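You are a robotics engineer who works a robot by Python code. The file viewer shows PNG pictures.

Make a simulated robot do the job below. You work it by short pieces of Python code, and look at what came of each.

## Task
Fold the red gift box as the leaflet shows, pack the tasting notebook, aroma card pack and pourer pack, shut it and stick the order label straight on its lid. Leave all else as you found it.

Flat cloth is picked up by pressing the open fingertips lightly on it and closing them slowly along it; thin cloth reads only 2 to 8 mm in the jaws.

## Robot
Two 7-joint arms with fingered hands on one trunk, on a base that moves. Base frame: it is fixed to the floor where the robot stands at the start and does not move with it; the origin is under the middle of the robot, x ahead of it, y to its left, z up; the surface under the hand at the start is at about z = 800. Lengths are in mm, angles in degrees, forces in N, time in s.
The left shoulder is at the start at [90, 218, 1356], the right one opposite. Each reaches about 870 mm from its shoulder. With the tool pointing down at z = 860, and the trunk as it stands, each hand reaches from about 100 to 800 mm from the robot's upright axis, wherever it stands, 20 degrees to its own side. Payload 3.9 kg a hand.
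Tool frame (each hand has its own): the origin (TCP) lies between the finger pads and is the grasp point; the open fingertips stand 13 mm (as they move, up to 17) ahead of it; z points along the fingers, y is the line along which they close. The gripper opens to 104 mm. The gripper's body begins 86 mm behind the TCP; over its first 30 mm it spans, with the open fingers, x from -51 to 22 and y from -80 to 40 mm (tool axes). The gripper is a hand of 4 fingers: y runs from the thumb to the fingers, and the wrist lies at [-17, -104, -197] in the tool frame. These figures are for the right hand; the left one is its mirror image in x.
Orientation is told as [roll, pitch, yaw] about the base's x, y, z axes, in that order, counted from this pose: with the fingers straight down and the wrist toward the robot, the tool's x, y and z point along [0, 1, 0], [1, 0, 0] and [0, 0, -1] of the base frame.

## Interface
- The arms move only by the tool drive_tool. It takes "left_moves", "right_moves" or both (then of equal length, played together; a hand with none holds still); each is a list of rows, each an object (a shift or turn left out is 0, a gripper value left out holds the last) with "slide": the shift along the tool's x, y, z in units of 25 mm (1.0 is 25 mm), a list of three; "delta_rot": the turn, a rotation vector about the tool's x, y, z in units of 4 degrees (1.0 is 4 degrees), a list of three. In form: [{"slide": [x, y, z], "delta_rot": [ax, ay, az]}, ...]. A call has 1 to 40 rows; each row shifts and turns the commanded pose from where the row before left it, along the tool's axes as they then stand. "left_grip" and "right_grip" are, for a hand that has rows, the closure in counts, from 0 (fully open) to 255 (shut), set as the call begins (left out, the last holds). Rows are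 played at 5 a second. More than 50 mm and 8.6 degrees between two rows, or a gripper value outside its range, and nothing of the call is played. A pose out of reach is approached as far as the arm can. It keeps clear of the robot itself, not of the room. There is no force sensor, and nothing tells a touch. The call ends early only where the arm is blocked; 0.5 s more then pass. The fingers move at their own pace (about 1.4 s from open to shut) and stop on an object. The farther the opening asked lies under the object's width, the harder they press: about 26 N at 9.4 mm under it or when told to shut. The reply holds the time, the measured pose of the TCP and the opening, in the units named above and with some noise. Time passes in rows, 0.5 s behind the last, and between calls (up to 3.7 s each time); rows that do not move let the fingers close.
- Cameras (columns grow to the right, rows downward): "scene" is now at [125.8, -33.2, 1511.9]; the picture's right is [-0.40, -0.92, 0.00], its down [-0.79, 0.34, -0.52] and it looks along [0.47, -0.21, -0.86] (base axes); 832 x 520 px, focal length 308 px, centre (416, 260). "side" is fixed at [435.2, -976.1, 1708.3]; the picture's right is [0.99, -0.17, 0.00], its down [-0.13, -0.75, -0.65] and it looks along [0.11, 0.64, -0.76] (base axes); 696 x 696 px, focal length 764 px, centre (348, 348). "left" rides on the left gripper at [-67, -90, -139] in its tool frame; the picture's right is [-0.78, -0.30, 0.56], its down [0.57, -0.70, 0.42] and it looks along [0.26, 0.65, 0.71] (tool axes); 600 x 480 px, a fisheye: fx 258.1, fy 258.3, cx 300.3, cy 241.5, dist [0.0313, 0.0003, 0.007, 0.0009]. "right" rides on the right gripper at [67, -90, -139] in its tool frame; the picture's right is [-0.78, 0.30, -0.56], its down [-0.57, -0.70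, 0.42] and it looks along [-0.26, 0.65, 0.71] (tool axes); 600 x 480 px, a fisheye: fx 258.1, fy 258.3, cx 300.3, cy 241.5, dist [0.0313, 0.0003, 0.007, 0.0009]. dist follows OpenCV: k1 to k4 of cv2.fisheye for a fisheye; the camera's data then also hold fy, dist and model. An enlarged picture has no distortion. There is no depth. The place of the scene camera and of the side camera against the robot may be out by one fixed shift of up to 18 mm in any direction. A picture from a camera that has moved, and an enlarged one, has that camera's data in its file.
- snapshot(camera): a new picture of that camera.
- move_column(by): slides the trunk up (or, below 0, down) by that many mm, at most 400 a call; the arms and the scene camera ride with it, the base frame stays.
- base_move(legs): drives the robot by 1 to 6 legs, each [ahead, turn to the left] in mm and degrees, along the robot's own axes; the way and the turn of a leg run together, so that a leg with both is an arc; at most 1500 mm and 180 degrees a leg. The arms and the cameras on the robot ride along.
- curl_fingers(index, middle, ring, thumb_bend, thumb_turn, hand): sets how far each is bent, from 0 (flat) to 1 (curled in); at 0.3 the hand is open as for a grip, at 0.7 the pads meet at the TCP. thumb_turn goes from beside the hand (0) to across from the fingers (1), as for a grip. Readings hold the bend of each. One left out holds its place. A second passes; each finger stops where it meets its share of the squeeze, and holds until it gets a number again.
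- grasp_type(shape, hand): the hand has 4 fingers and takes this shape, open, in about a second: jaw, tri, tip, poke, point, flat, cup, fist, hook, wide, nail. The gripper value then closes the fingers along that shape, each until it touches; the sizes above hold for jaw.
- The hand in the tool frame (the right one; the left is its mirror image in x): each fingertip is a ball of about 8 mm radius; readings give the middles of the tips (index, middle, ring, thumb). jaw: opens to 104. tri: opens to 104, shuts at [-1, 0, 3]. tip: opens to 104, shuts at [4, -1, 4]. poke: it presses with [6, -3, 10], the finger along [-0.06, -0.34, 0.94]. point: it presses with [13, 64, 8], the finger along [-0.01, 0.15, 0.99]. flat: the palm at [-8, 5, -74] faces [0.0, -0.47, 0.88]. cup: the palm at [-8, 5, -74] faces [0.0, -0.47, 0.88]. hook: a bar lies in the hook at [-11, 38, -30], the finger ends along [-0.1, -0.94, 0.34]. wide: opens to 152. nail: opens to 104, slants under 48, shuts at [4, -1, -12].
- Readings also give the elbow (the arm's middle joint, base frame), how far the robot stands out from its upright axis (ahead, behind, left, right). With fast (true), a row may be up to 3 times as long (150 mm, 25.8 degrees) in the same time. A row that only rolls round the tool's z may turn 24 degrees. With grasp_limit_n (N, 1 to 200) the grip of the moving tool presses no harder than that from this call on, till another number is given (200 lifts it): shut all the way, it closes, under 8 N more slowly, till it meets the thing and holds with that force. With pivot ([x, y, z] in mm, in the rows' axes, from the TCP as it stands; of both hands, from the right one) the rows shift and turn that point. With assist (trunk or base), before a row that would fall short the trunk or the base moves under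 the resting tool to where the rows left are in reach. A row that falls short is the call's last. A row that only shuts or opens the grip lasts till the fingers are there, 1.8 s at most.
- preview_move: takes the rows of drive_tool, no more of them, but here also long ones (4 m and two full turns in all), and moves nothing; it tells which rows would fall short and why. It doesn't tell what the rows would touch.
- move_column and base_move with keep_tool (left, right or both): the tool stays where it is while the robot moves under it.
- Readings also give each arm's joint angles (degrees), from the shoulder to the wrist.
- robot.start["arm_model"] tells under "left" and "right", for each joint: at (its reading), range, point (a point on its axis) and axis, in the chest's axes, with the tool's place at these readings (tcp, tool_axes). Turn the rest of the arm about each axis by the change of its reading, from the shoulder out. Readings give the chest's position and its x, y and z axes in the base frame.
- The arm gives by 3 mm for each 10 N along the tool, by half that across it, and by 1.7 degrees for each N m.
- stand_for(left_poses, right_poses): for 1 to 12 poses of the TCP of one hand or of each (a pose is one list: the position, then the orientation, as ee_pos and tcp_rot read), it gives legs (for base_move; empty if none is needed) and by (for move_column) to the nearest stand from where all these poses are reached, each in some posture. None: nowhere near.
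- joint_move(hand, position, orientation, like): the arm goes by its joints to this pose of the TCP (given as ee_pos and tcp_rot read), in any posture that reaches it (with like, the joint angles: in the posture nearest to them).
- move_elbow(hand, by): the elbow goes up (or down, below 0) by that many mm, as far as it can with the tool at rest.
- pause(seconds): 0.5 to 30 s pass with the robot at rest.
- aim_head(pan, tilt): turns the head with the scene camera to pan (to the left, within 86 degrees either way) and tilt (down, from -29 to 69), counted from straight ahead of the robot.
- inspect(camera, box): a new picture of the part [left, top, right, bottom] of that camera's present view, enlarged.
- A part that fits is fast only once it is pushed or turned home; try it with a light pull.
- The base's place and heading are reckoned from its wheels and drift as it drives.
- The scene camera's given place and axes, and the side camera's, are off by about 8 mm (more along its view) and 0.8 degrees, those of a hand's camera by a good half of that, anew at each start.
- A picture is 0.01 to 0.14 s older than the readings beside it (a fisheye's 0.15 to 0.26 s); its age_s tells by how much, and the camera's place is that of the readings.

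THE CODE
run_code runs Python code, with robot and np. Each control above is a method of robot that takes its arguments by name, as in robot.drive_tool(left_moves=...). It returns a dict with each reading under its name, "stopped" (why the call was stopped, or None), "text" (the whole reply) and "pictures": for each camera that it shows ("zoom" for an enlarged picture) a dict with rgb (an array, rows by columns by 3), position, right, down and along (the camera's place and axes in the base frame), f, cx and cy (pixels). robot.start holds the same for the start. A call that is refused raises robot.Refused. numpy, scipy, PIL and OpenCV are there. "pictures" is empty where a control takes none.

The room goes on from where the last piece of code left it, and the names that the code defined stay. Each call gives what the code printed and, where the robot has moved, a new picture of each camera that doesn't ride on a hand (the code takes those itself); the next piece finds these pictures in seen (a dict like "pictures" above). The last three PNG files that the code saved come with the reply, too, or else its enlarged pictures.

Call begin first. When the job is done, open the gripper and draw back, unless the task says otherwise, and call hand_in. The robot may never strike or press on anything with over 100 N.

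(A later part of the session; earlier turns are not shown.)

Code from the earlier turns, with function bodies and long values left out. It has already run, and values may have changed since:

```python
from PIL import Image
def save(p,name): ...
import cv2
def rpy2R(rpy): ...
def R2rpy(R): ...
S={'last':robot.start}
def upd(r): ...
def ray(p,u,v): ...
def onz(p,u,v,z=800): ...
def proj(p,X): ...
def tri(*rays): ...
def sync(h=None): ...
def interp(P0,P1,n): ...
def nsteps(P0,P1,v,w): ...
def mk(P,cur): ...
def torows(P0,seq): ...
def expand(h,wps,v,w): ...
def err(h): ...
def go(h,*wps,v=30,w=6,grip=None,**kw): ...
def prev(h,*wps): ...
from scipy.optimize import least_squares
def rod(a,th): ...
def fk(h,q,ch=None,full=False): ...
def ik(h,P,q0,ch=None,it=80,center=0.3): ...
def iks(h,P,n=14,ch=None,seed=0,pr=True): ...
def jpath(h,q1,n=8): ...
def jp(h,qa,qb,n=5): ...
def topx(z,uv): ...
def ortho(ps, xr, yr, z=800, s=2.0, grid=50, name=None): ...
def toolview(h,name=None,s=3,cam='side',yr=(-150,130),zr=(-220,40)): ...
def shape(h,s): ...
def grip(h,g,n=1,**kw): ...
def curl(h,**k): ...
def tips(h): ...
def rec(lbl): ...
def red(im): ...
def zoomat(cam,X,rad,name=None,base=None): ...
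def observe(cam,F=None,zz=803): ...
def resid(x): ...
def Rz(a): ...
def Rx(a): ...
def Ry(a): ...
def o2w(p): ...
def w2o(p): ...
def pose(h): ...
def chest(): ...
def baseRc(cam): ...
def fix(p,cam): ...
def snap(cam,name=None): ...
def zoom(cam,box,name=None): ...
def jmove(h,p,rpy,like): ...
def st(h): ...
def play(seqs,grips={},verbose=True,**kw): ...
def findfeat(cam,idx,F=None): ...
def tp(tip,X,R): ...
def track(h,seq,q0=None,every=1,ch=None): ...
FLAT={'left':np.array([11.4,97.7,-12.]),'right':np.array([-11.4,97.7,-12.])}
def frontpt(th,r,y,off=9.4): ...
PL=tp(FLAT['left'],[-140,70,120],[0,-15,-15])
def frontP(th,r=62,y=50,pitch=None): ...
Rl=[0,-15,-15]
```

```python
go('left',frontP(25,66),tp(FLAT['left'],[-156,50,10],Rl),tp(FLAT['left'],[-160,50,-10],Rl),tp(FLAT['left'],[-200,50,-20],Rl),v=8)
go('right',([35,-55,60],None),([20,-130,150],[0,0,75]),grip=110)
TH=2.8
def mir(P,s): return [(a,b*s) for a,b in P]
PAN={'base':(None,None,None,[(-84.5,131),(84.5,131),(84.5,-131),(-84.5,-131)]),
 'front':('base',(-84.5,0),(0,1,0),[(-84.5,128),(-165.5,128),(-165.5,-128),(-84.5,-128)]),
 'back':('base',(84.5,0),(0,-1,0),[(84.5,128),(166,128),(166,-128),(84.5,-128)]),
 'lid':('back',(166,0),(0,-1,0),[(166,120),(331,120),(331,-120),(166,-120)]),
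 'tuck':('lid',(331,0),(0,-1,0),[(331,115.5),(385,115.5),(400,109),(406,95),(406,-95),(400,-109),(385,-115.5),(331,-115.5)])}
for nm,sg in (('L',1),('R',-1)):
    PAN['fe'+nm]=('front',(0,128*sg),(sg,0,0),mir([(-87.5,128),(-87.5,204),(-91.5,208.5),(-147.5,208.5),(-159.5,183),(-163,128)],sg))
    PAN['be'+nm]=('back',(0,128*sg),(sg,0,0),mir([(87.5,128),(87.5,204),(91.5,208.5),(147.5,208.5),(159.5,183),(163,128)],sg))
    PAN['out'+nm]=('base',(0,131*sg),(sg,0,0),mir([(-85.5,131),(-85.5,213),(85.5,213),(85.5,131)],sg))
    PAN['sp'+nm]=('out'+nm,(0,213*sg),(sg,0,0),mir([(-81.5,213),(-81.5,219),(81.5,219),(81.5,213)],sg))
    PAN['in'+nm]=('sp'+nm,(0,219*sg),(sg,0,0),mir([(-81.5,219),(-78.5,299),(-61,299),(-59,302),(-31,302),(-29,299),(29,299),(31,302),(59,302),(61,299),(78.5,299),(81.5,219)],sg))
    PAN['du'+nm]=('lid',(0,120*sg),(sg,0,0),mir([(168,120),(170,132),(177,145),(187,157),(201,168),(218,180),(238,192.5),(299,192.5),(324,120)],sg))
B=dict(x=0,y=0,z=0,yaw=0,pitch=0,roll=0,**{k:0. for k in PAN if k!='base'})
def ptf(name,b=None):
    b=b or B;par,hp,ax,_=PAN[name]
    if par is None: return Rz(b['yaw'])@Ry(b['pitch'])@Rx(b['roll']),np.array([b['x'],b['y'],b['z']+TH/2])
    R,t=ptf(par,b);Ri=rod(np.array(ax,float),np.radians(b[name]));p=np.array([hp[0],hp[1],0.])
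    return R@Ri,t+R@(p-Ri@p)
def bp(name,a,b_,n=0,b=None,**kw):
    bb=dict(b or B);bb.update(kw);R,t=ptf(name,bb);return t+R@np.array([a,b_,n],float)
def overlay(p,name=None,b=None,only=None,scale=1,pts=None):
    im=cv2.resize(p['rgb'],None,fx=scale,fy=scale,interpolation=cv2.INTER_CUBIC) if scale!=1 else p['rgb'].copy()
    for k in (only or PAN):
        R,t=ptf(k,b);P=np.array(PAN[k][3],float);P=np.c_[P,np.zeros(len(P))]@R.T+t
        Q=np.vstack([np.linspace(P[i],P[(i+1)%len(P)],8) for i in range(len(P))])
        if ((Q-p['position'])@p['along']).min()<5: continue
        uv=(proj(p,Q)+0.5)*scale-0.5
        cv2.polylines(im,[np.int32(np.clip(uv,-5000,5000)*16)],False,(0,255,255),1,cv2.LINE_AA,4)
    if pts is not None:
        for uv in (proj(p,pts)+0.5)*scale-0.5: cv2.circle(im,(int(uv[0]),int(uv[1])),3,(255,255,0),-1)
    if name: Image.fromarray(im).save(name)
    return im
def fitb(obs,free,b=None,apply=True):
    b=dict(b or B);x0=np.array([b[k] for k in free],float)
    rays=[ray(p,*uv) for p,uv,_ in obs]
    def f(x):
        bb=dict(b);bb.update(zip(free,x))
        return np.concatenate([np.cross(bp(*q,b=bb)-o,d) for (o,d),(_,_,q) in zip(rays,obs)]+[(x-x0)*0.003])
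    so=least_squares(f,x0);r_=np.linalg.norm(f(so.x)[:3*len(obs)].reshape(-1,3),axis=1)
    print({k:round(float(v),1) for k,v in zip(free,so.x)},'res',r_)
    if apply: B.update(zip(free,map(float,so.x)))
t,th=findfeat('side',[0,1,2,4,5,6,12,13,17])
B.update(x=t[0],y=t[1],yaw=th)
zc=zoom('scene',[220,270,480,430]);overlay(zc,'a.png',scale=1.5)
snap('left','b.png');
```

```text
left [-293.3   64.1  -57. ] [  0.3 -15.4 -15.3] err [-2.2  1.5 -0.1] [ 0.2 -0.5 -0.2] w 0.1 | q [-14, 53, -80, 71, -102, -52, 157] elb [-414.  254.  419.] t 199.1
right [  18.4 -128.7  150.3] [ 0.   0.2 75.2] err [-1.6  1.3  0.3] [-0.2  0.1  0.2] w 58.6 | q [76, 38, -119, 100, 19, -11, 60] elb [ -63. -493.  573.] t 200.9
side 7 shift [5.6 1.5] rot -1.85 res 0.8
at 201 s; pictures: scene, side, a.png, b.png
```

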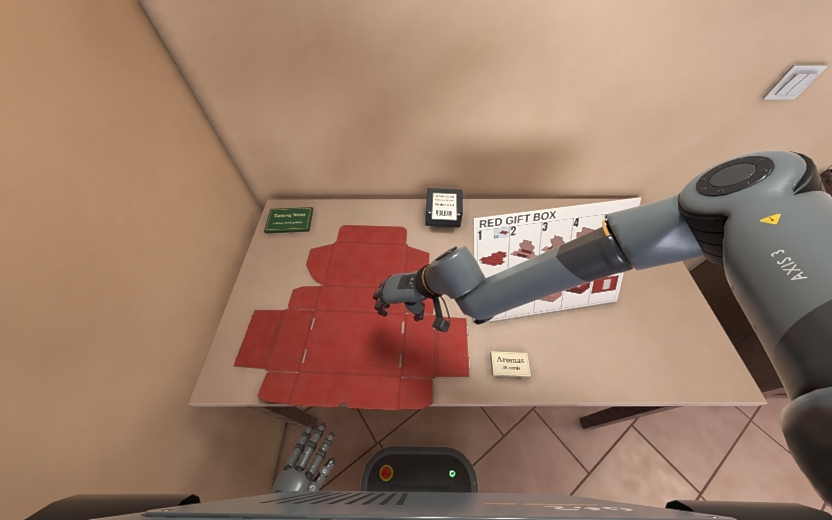

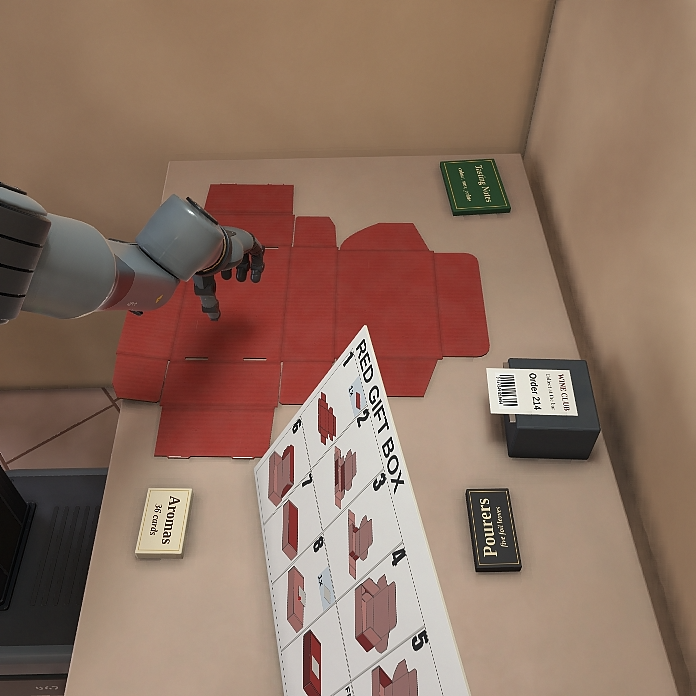

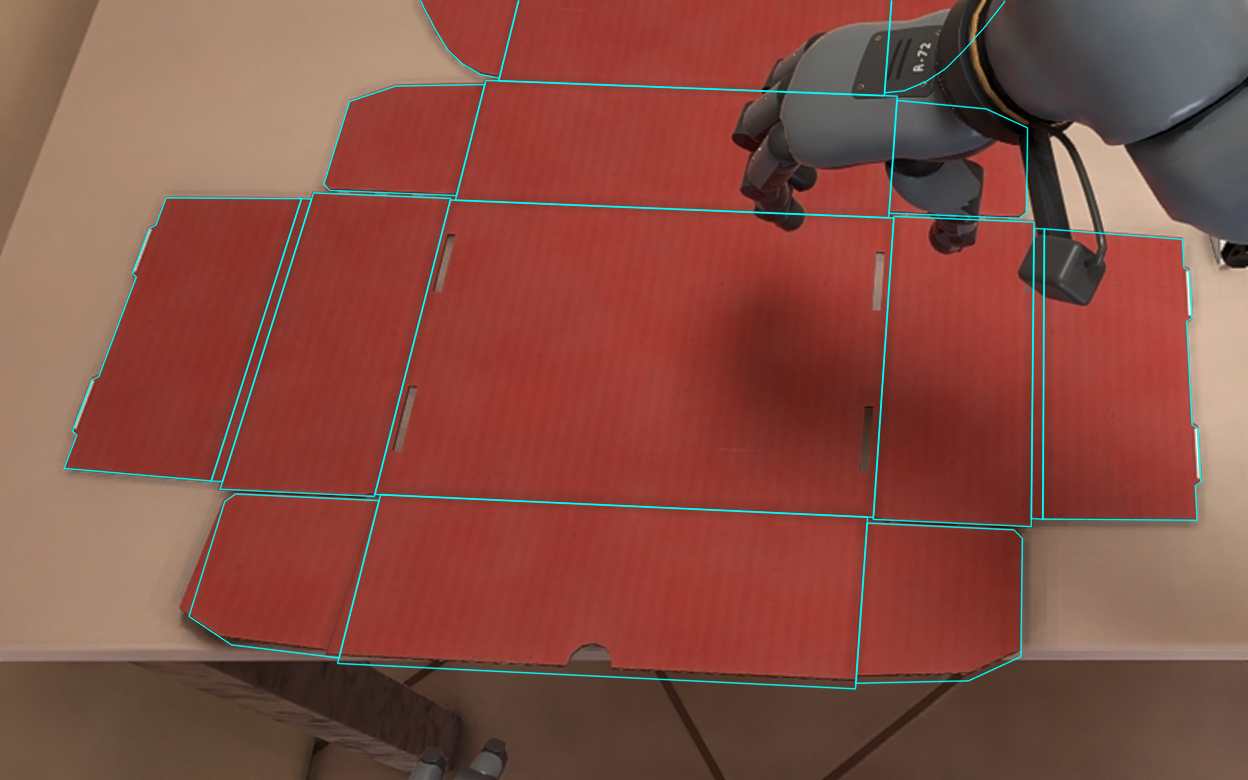

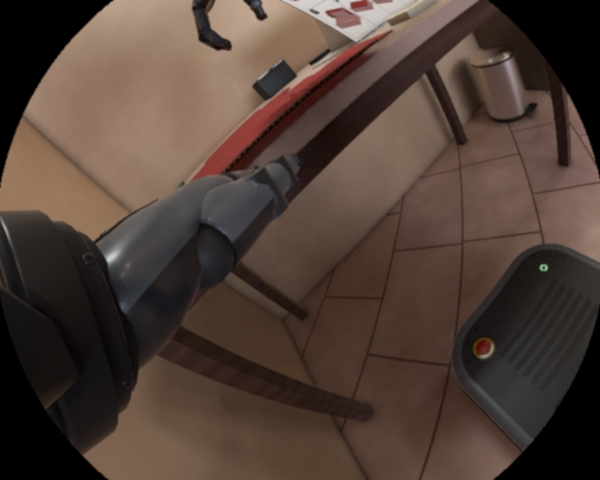

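```python
fitb([(zc,(179/1.5,608/1.5),('feL',-147.5,208.5,1.4)),(zc,(857/1.5,681/1.5),('front',-165.5,-128,1.4)),(zc,(333/1.5,652/1.5),('front',-165.5,128,1.4))],['front'])
def bR(rpy,b=None): return Rz((b or B)['yaw'])@rpy2R(rpy)
def bw(X,b=None):
    b=b or B;return Rz(b['yaw'])@np.array(X,float)+[b['x'],b['y'],0]
go('right',(bw([-5,-15,100]),bR([0,0,85])),grip=30)
go('right',(bw([-5,-15,22]),None),v=20)
go('right',(bw([-5,-15,10.5]),None),v=5);print(tips('right'))
def frontP(th,r,y=12,pitch=None):
    if pitch is None: pitch=np.interp(th,[0,60,150],[-15,-10,10])
    return tp(FLAT['left'],bp('front',-84.5-r,y,-9.4,front=th),bR([0,pitch,-8]))
Rl=bR([0,-15,-8])
go('left',tp(FLAT['left'],bw([-195,14,-16]),Rl),tp(FLAT['left'],bw([-164,14,-14]),Rl),v=12)
go('left',tp(FLAT['left'],bw([-162,14,2]),Rl),tp(FLAT['left'],bw([-156,14,11]),Rl),v=4)
go('left',*[frontP(t,68-0.13*(t-20)) for t in range(20,61,5)],v=8);st('right')
zc=zoom('scene',[220,270,480,430]);overlay(zc,'a.png',b=dict(B,front=60),scale=1.5);
```

```text
{'front': 8.7} res [0.7 1.6 2.4]
right [ -2.2 -14.3 100.9] [ 0.1  0.1 83.3] err [-2.3 -1.   0.9] [-0.1  0.1  0.1] w 91.4 | q [75, 12, -122, 79, 28, -6, 57] elb [ -57. -376.  528.] t 202.5
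right [ -0.1 -14.4  24.1] [ 0.1  0.1 83.3] err [-0.2 -1.1  2.1] [-0.1  0.1  0.1] w 91.4 | q [64, 3, -126, 59, 30, 1, 53] elb [ -97. -349.  467.] t 203.8
right [  0.1 -13.   14. ] [ 0.  -0.6 83.4] err [-0.   0.3  3.5] [ 0.6 -0.1  0.2] w 90.6 | q [62, 2, -126, 55, 30, 2, 52] elb [-101. -342.  458.] t 204.9
[[ -6.   40.3  10.1]
 [ 17.1  37.8  11.4]
 [ 40.2  35.7  13.7]
 [ -6.  -67.7  10.3]]
left [-253.9   25.8  -48.2] [  0.2 -15.7 -10.1] err [-4.2  0.6  2.7] [ 0.1 -0.7 -0.2] w 0.1 | q [-15, 49, -76, 76, -94, -50, 148] elb [-422.  243.  408.] t 206.8
left [-243.8   26.5  -25.5] [  0.1 -15.2 -10.3] err [-2.1  1.6  0.4] [ 0.1 -0.2 -0.5] w 0.1 | q [-16, 53, -74, 83, -91, -48, 144] elb [-420.  255.  423.] t 208.9
left [-214.1   22.9   23. ] [-0.  -9.8 -9.9] err [-1.4  0.5  0.7] [ 0.   0.2 -0.1] w 0.1 | q [-18, 60, -70, 99, -76, -42, 127] elb [-422.  277.  454.] t 211.5
right [  1.5 -12.2  16.1] [-0.3 -0.7 83.1] err [1.4 1.1 5.6] [ 0.7 -0.4 -0.1] w 89.9 | q [62, 2, -125, 55, 30, 2, 51] elb [ -99. -347.  456.] t 211.5
at 212 s; pictures: scene, side, a.png
```

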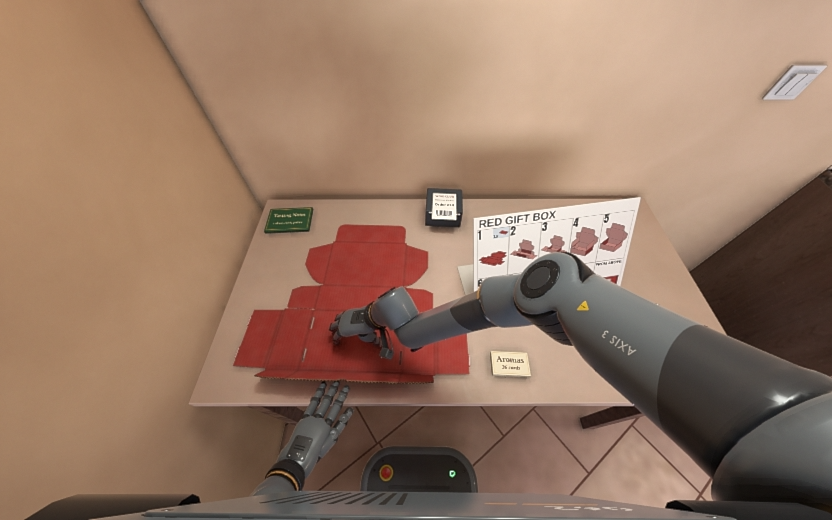

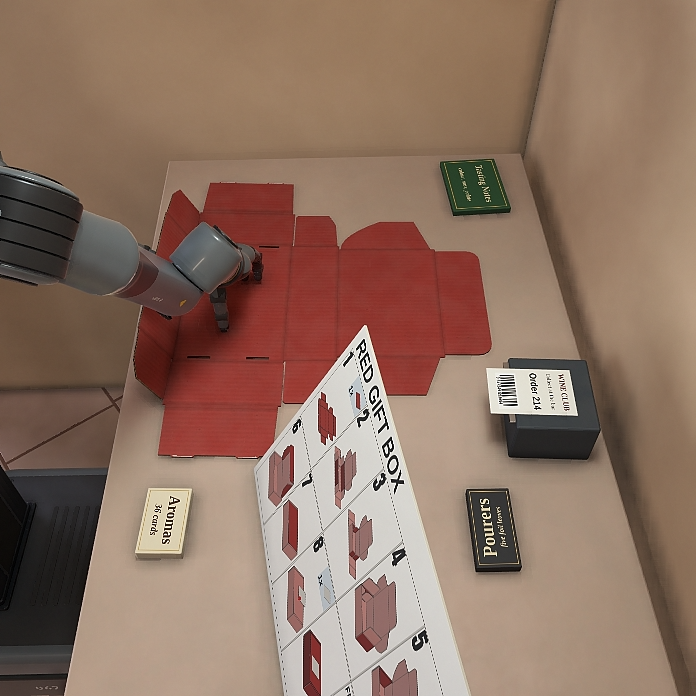

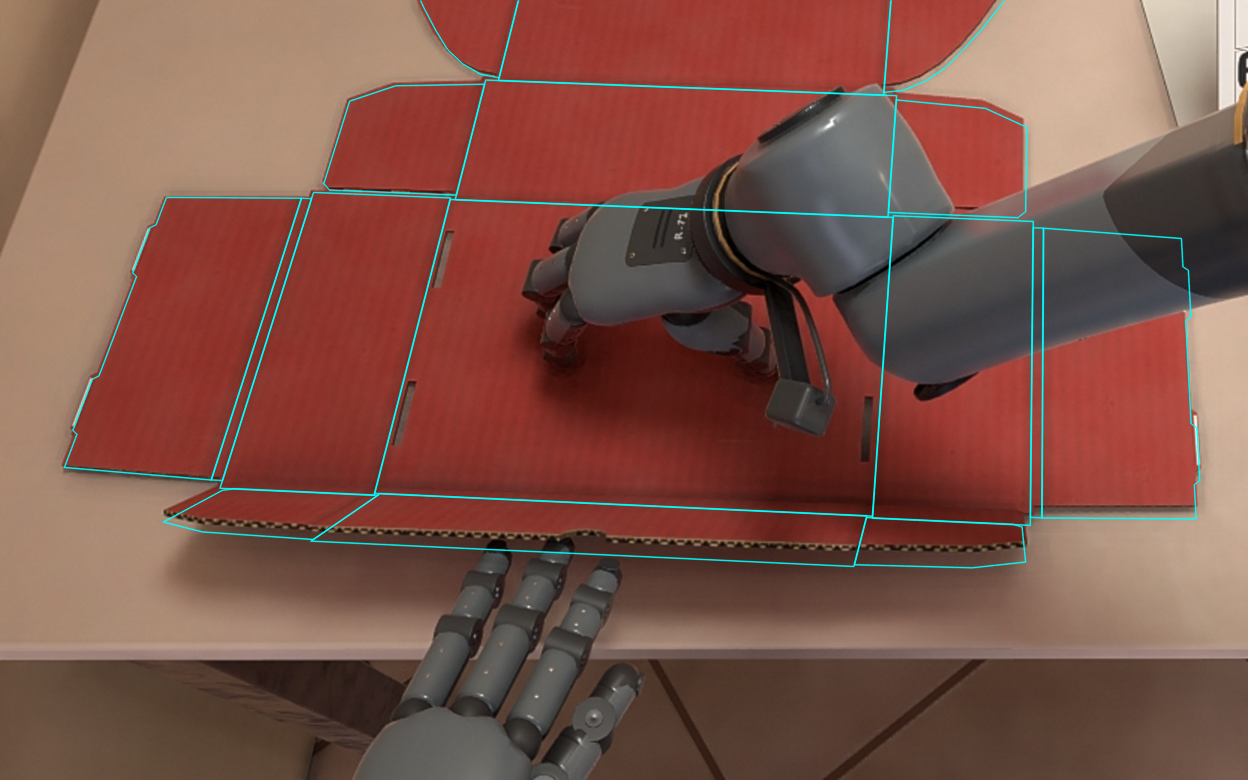

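```python
B.update(x=7.5,yaw=-1.4)
go('left',*[frontP(t,64-0.11*(t-60)) for t in range(65,113,5)]+[frontP(112,58.3)],v=8);st('right')
zc1=zoom('scene',[220,270,480,430]);overlay(zc1,'a.png',b=dict(B,front=112),scale=1.5)
go('left',*[frontP(t,60) for t in range(105,49,-10)],v=15)
go('left',tp(FLAT['left'],bw([-170,14,70]),bR([0,-5,-8])))
zc=zoom('scene',[220,270,480,430]);overlay(zc,'b.png',b=dict(B,front=90),scale=1.5)
zd=zoom('side',[110,160,310,420]);overlay(zd,'c.png',b=dict(B,front=90),scale=1.5);
```

```text
left [-165.2   19.7   50.8] [-0.2  1.3 -9.6] err [-3.1 -0.3  1.2] [-0.2 -0.2 -0.2] w 0.1 | q [-10, 64, -71, 112, -40, -41, 99] elb [-391.  291.  463.] t 214.5
right [  1.4 -12.3  14.5] [-0.2 -0.6 83.2] err [1.3 1.1 4. ] [ 0.6 -0.3  0. ] w 89.2 | q [62, 2, -125, 55, 30, 2, 51] elb [-102. -342.  457.] t 214.5
left [-214.4   20.9   16.5] [ -0.2 -10.5  -9.8] err [-1.1  0.2  0.8] [-0.2 -0.  -0.5] w 0.1 | q [-19, 58, -68, 97, -78, -42, 128] elb [-431.  273.  446.] t 216.2
left [-259.2   24.8   50.3] [ 0.  -5.4 -9.7] err [-0.2  0.6  0.8] [-0.1 -0.4 -0.3] w 0.1 | q [-24, 65, -70, 108, -72, -44, 121] elb [-441.  289.  482.] t 217.2
at 217 s; pictures: scene, side, a.png, b.png, c.png
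```

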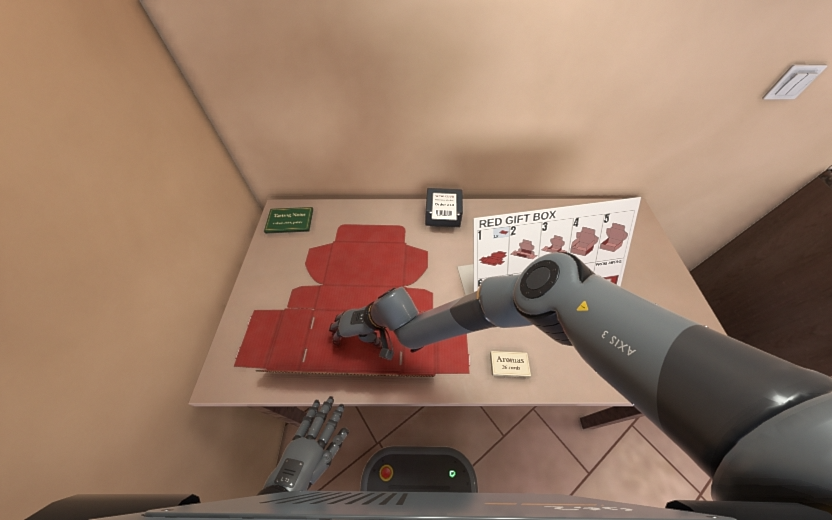

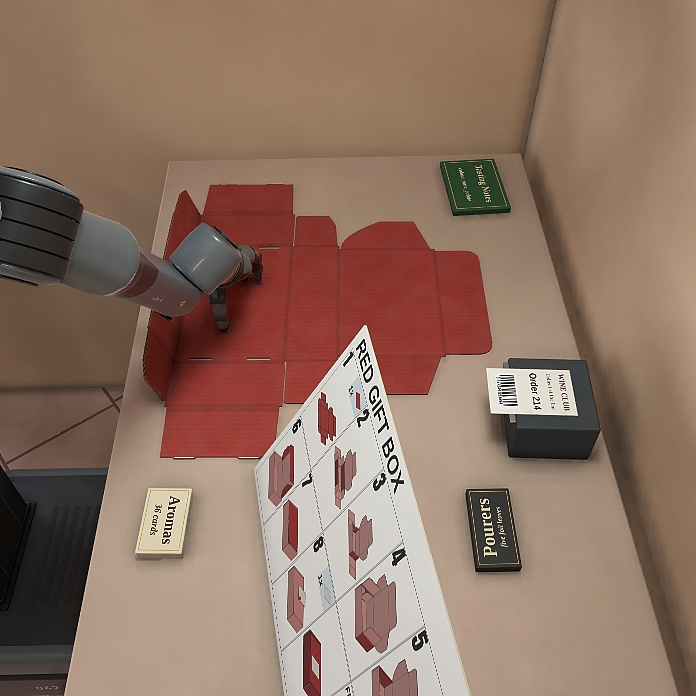

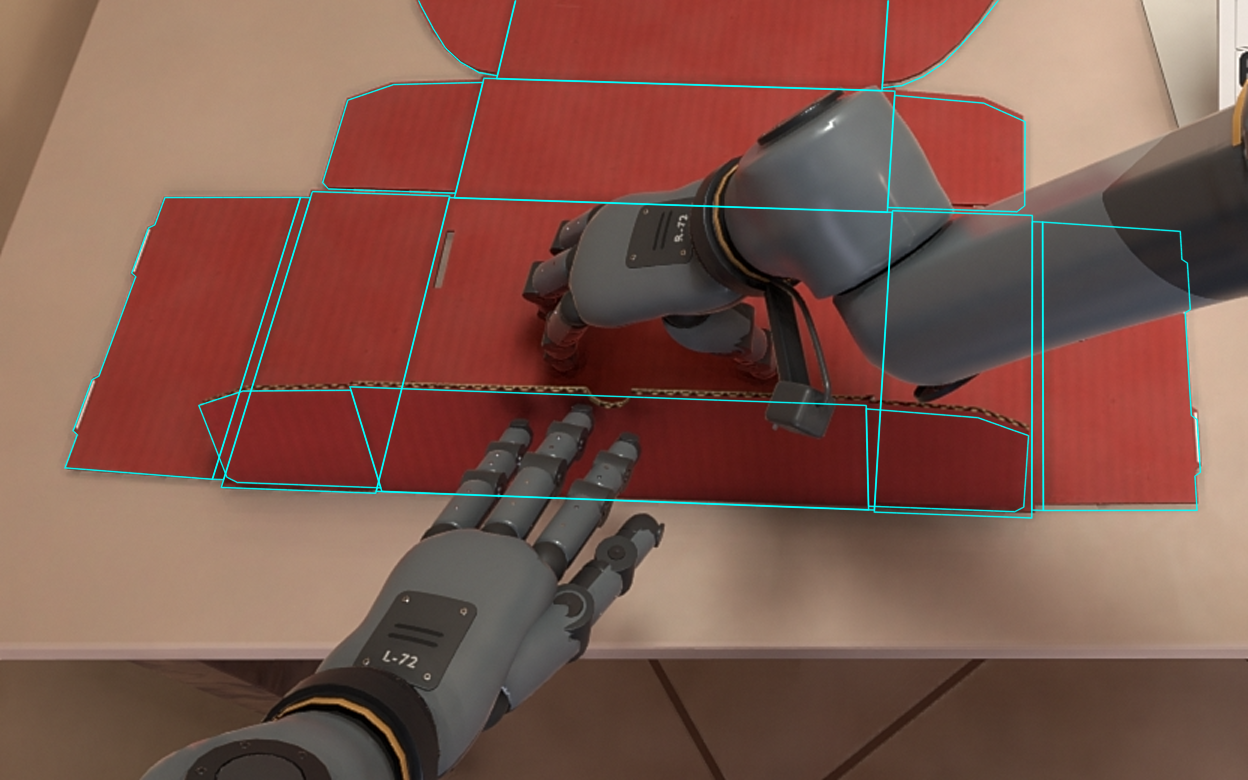

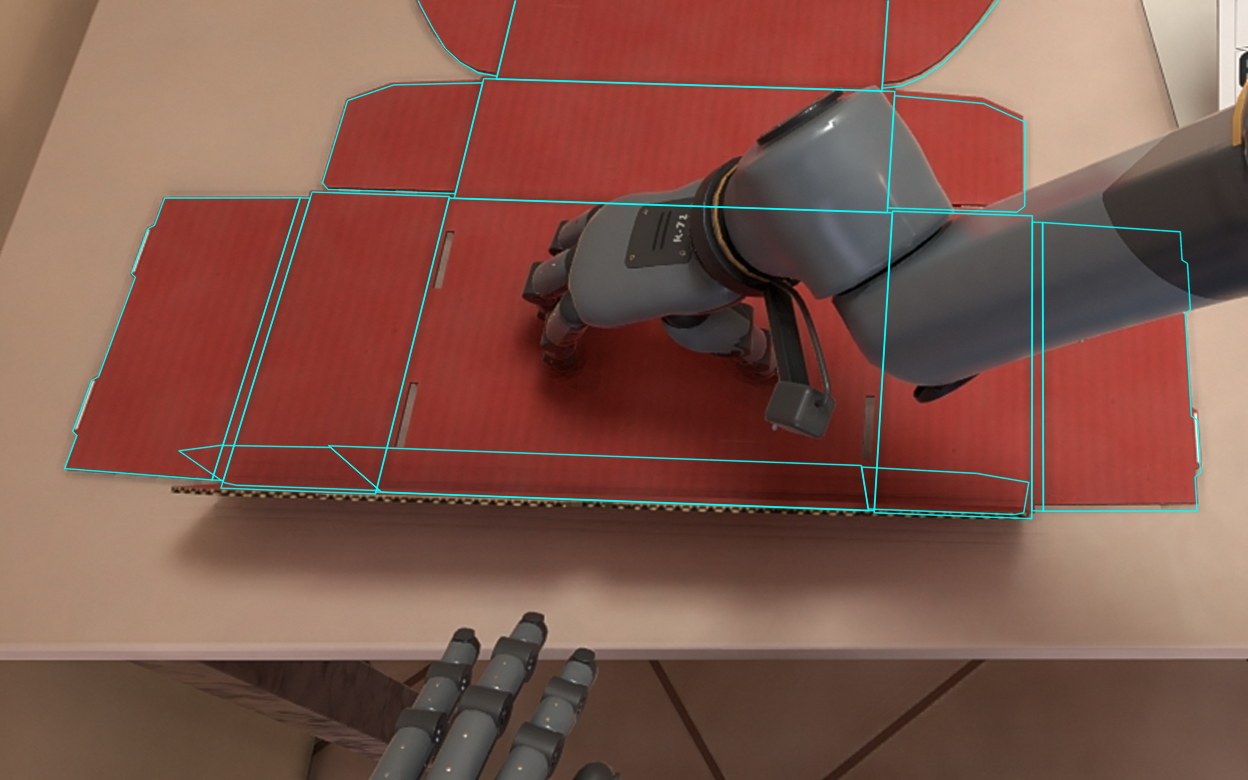

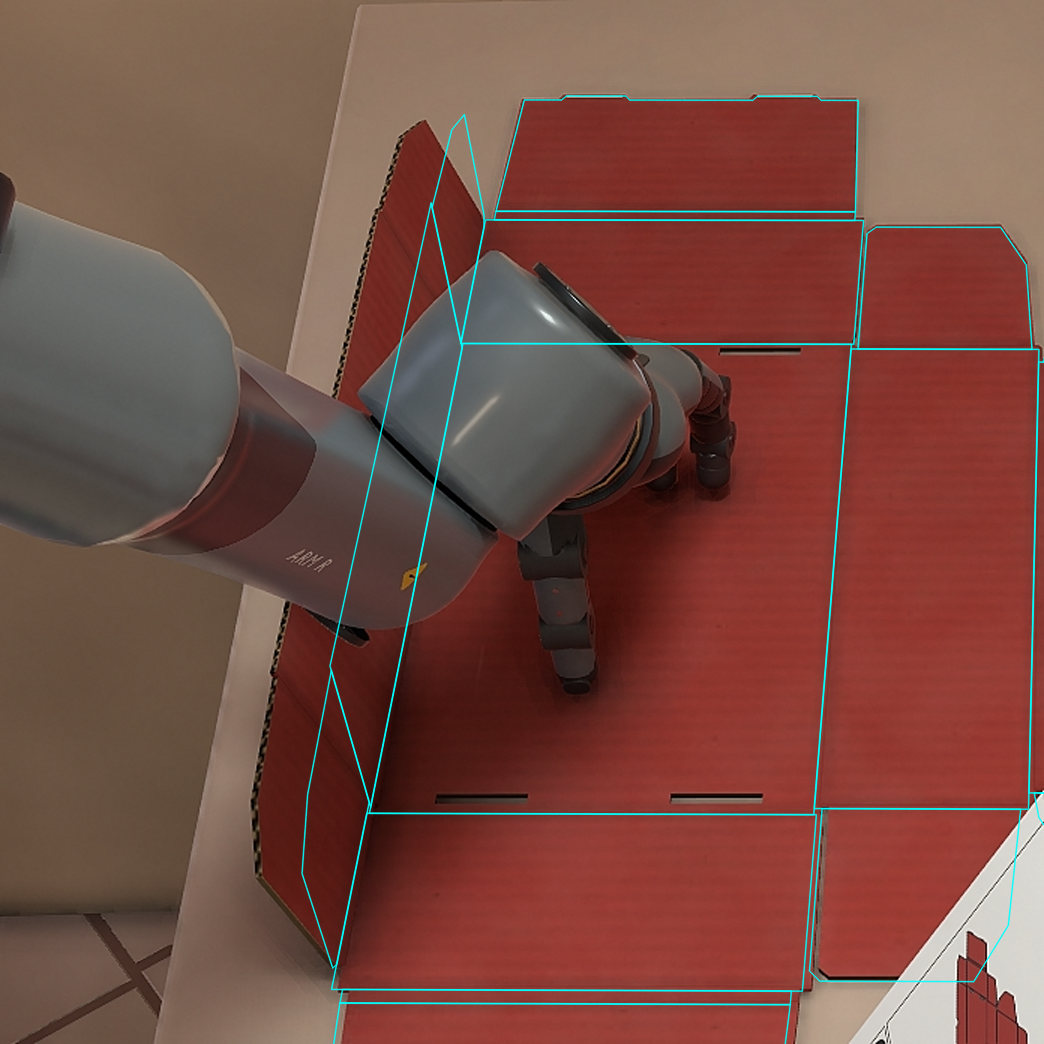

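```python
k=1.5
fitb([(zd,(426/k,121/k),('feL',-147.5,208.5,0)),(zd,(259/k,876/k),('feR',-147.5,-208.5,0)),(zd,(524/k,99/k),('inL',-78.5,299,1.4)),(zd,(858/k,99/k),('inL',78.5,299,1.4)),(zd,(436/k,795/k),('base',-62,-122.5,1.4)),(zd,(762/k,794/k),('base',62,-122.5,1.4))],['x','y','yaw','front'])
go('right',(bw([-8,-15,30]),None),(bw([20,-15,30]),bR([0,0,85])),(bw([20,-15,20]),None),v=15)
go('right',(bw([20,-15,10.5]),None),v=5)
go('left',frontP(62,64,y=20),v=20)
go('left',*[frontP(t,64-0.09*(t-70),y=20) for t in range(70,137,6)],v=8);st('right')
zc1=zoom('scene',[220,270,480,430]);overlay(zc1,'a.png',b=dict(B,front=136),scale=1.5)
go('left',*[frontP(t,60,y=20) for t in range(126,60,-10)],v=15)
go('left',tp(FLAT['left'],bw([-150,20,80]),bR([0,-5,-8])))
zd=zoom('side',[110,160,310,420]);overlay(zd,'c.png',b=dict(B,front=90),scale=1.5);
```

```text
{'x': 9.3, 'y': 1.0, 'yaw': -1.2, 'front': 73.7} res [0.5 1.1 0.4 0.7 0.1 0.4]
right [ 26.9 -15.2  21.3] [ 0.1 -0.  83.8] err [-2.1 -0.7  1.3] [ 0.   0.1 -0.1] w 89.5 | q [66, -1, -133, 49, 31, 9, 58] elb [ -96. -330.  468.] t 218.6
right [ 27.1 -12.9  14. ] [-0.1 -0.6 84. ] err [-1.8  1.5  3.5] [ 0.6 -0.2  0.1] w 88.5 | q [63, -3, -133, 44, 28, 11, 61] elb [-108. -323.  458.] t 219.4
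left [-208.2   25.5   27. ] [-0.3 -9.6 -9.2] err [-0.1 -1.7  1.6] [-0.3  0.  -0.1] w 0.1 | q [-19, 60, -68, 100, -75, -41, 126] elb [-429.  278.  453.] t 220.5
left [-139.2   28.5   50.7] [-0.1  6.  -9.6] err [-0.7  2.2  2.4] [-0.2 -0.9 -0.5] w 0.1 | q [-4, 65, -72, 113, -25, -42, 90] elb [-366.  294.  463.] t 223.6
right [ 28.1 -12.1  14.1] [-0.2 -0.7 83.7] err [-0.8  2.3  3.6] [ 0.7 -0.3 -0.2] w 89.5 | q [63, -2, -132, 44, 28, 11, 61] elb [-107. -326.  457.] t 223.6
left [-203.    29.1   28. ] [-0.  -9.1 -9.2] err [0.2 2.  2.2] [-0.1 -0.4 -0.1] w 0.1 | q [-20, 60, -65, 101, -74, -39, 123] elb [-432.  277.  458.] t 225.4
left [-237.1   28.5   61.3] [ 0.1 -5.4 -9.2] err [0.1 0.5 1.8] [ 0.  -0.4 -0.1] w 0.1 | q [-26, 66, -65, 110, -68, -41, 117] elb [-445.  292.  485.] t 226.3
at 226 s; pictures: scene, side, a.png, c.png
```

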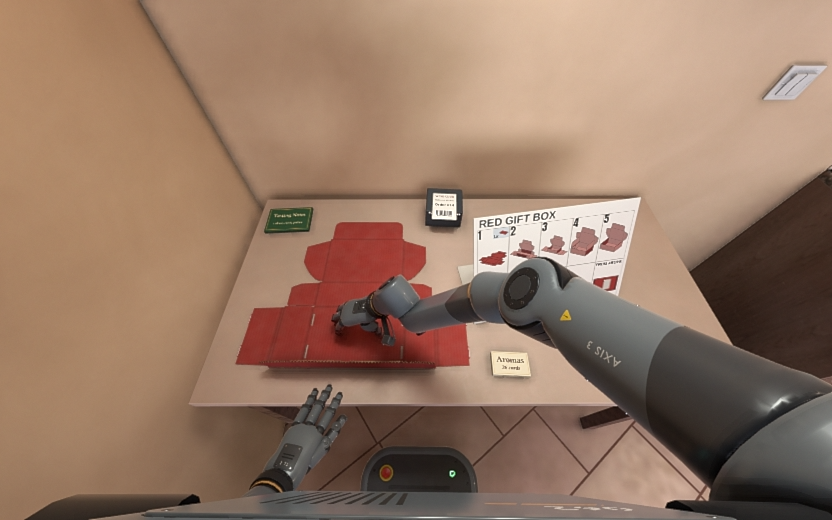

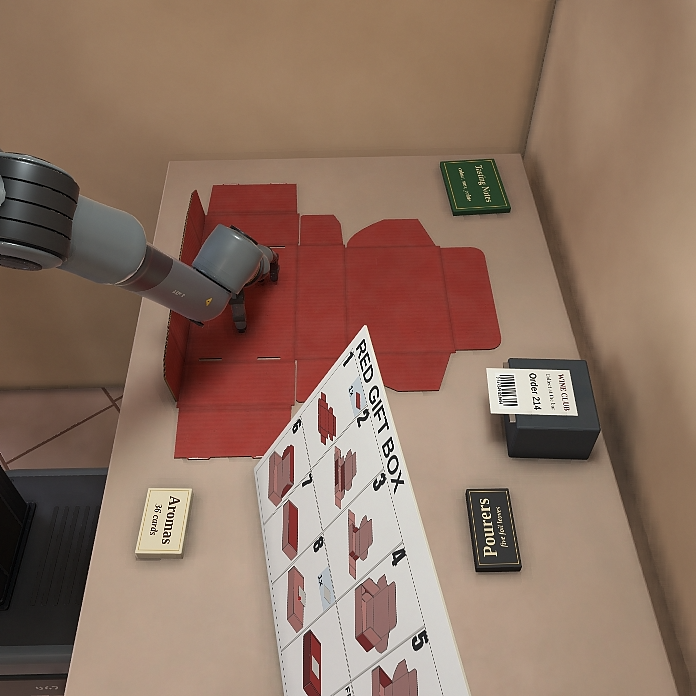

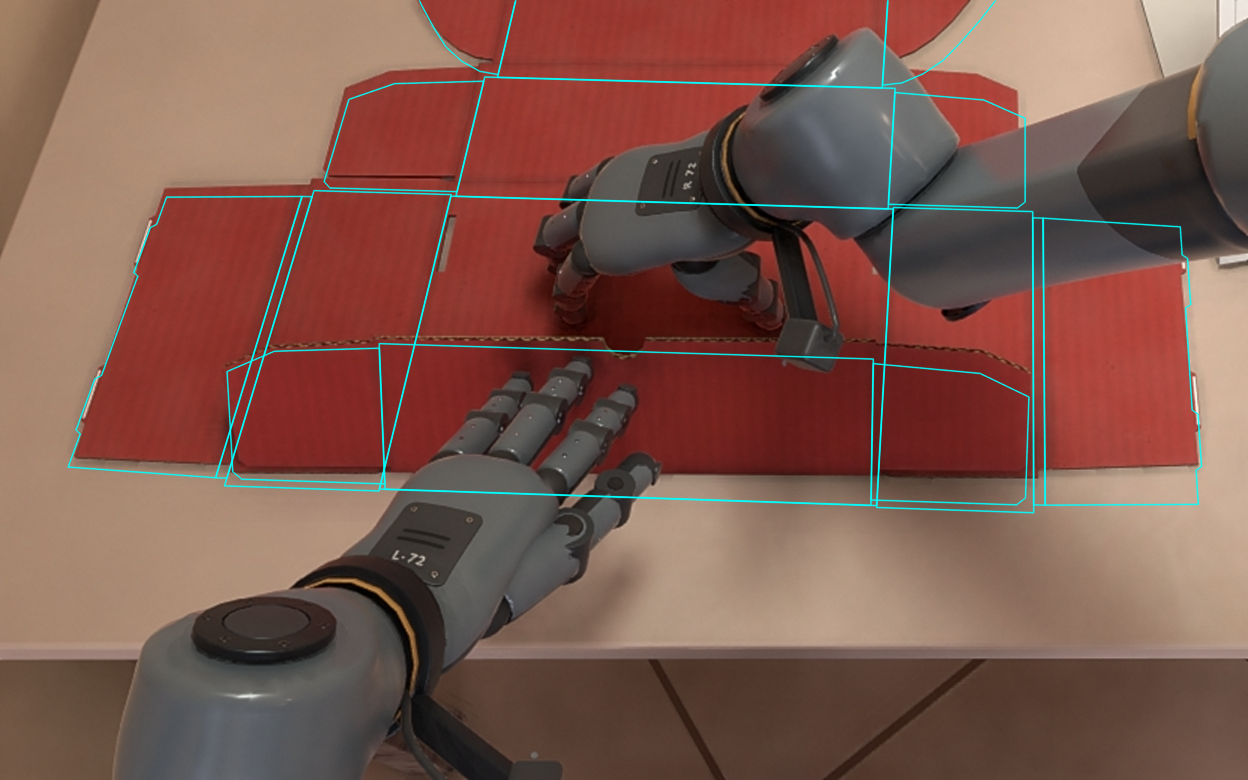

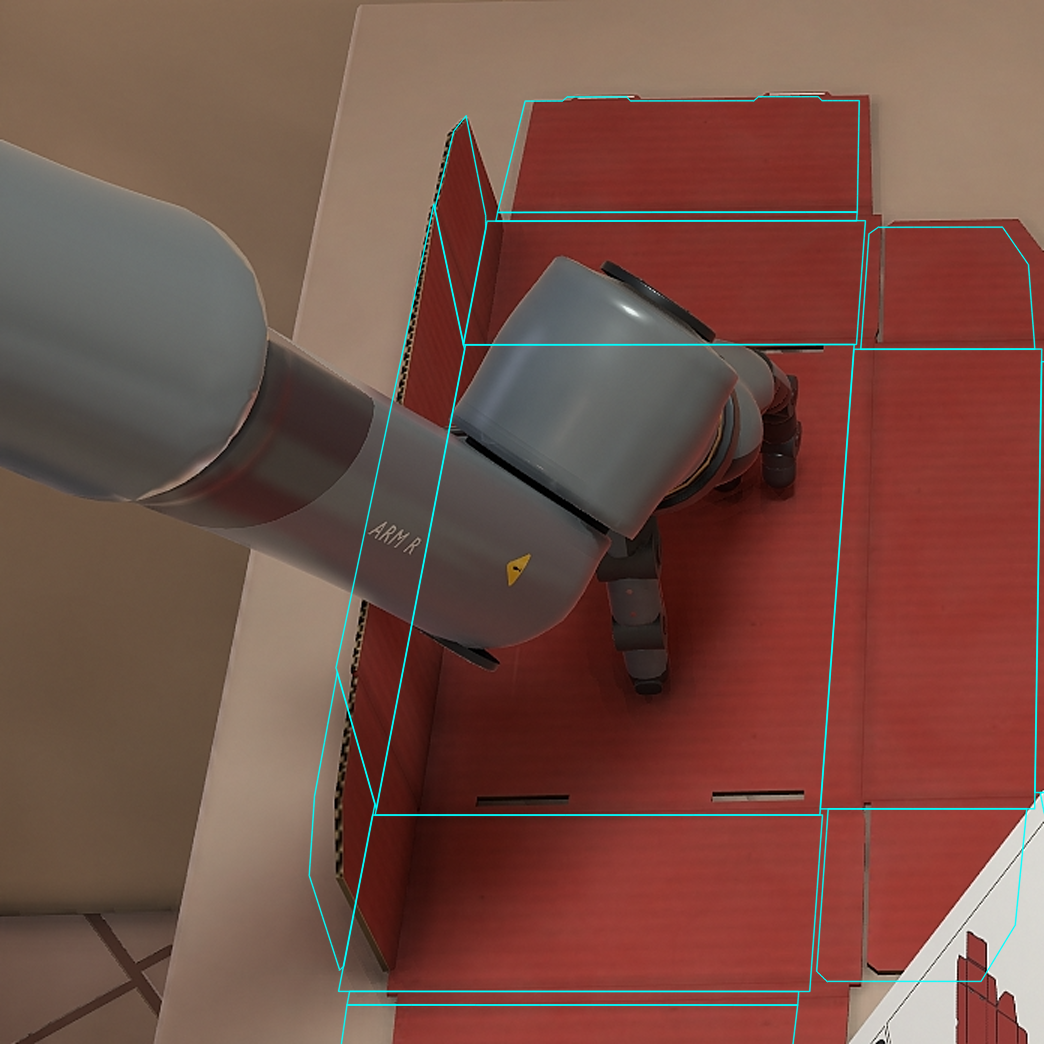

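```python
fitb([(zd,(467/k,117/k),('feL',-147.5,208.5,0)),(zd,(339/k,876/k),('feR',-147.5,-208.5,0)),(zd,(534/k,100/k),('inL',-78.5,299,1.4)),(zd,(870/k,96/k),('inL',78.5,299,1.4)),(zd,(477/k,797/k),('base',-62,-122.5,1.4)),(zd,(804/k,790/k),('base',62,-122.5,1.4))],['x','y','yaw','front'])
st('right');print(S['last']['right_fingertips'],S['last']['right_bend'])
pr=snap('right');overlay(pr,'a.png',scale=2)
zoomat('side',tips('right').mean(0),70,'b.png');
```

```text
{'x': 21.9, 'y': 1.5, 'yaw': 0.3, 'front': 83.8} res [0.5 0.9 0.5 0.9 0.3 0.5]
right [ 28.3 -11.8  14.2] [-0.1 -0.8 83.7] err [-0.7  2.6  3.7] [ 0.8 -0.2 -0.2] w 89.6 | q [63, -2, -132, 44, 28, 11, 61] elb [-107. -328.  455.] t 226.3
[[12.2, 52.2, 4.4], [-10.3, 52.8, 4.0], [-34.2, 53.0, 0.9], [0.4, -53.6, 2.3]] [0.35, 0.35, 0.35, 0.37, 0.98]
at 226 s; pictures: a.png, b.png
```

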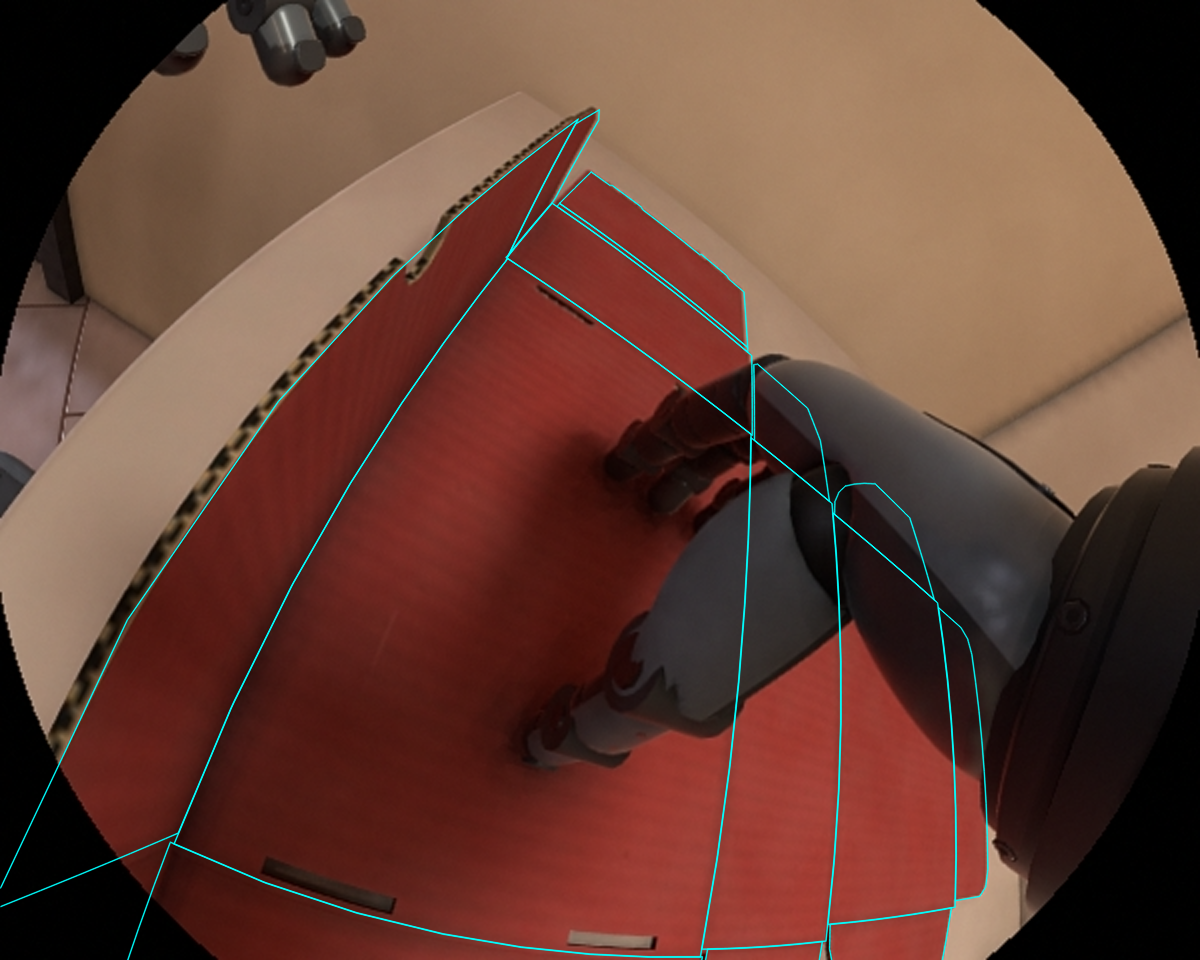

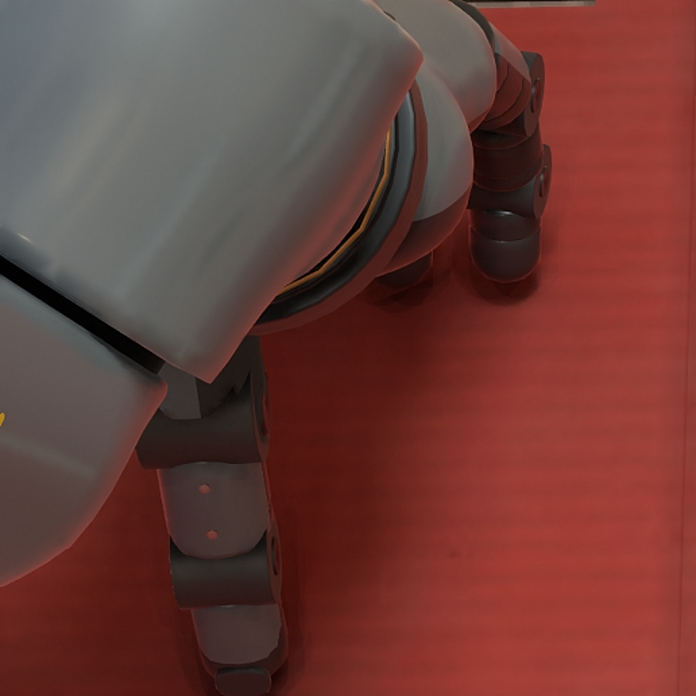

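```python
go('right',(bw([7,-13,28]),None),(bw([18,-5,28]),bR([0,0,88])),(bw([18,-5,19]),None),v=15,grip=0)
go('right',(bw([18,-5,7.5]),None),v=5)
go('left',frontP(72,64,y=25),v=20)
go('left',*[frontP(t,64-0.13*(t-80),y=25) for t in list(range(80,131,6))+[131]],v=8);st('right')
zd1=zoom('side',[110,160,310,420]);overlay(zd1,'a.png',b=dict(B,front=131),scale=1.5)
go('left',*[frontP(t,60,y=25) for t in range(121,65,-10)],v=15)
go('left',tp(FLAT['left'],bw([-150,25,90]),bR([0,-5,-8])))
zd=zoom('side',[110,160,310,420]);overlay(zd,'c.png',b=dict(B,front=90),scale=1.5);
```

```text
right [38.9 -1.9 19.7] [-0.1  0.1 88.5] err [-1.1  1.6  0.7] [-0.1 -0.1  0.2] w 96.7 | q [62, -8, -139, 30, 19, 22, 72] elb [-123. -302.  449.] t 227.5
right [40.1 -3.3 12.1] [-0.1 -1.1 88.4] err [0.2 0.1 4.6] [ 1.1 -0.1  0.1] w 95.5 | q [55, -12, -144, 18, 22, 28, 72] elb [-147. -293.  426.] t 228.9
left [-187.    28.7   35.3] [ 0.  -7.5 -8.1] err [0.4 1.1 0.3] [-0.  -0.2 -0.4] w 0.1 | q [-20, 60, -64, 103, -66, -38, 118] elb [-426.  280.  458.] t 231.0
left [-133.4   30.2   49.6] [-0.2  5.4 -7.9] err [-2.2  1.9  0.8] [-0.2 -0.3 -0.2] w 0.1 | q [-6, 63, -68, 113, -24, -42, 89] elb [-369.  290.  457.] t 233.9
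right [41.4 -2.5 13. ] [-0.2 -1.1 88.1] err [1.4 0.9 5.5] [ 1.1 -0.2 -0.2] w 95.3 | q [56, -12, -144, 18, 22, 28, 72] elb [-153. -293.  425.] t 233.9
left [-185.5   29.5   34.3] [ 0.1 -9.2 -8.3] err [1.5 2.  4. ] [-0.1 -1.6 -0.6] w 0.1 | q [-21, 59, -62, 102, -70, -38, 120] elb [-432.  272.  453.] t 236.1
left [-225.5   30.6   71. ] [-0.1 -5.5 -7.7] err [-0.4  3.1  1.5] [-0.2 -0.5  0. ] w 0.1 | q [-27, 66, -62, 113, -65, -41, 114] elb [-450.  290.  486.] t 237.9
at 239 s; pictures: scene, side, a.png, c.png
```

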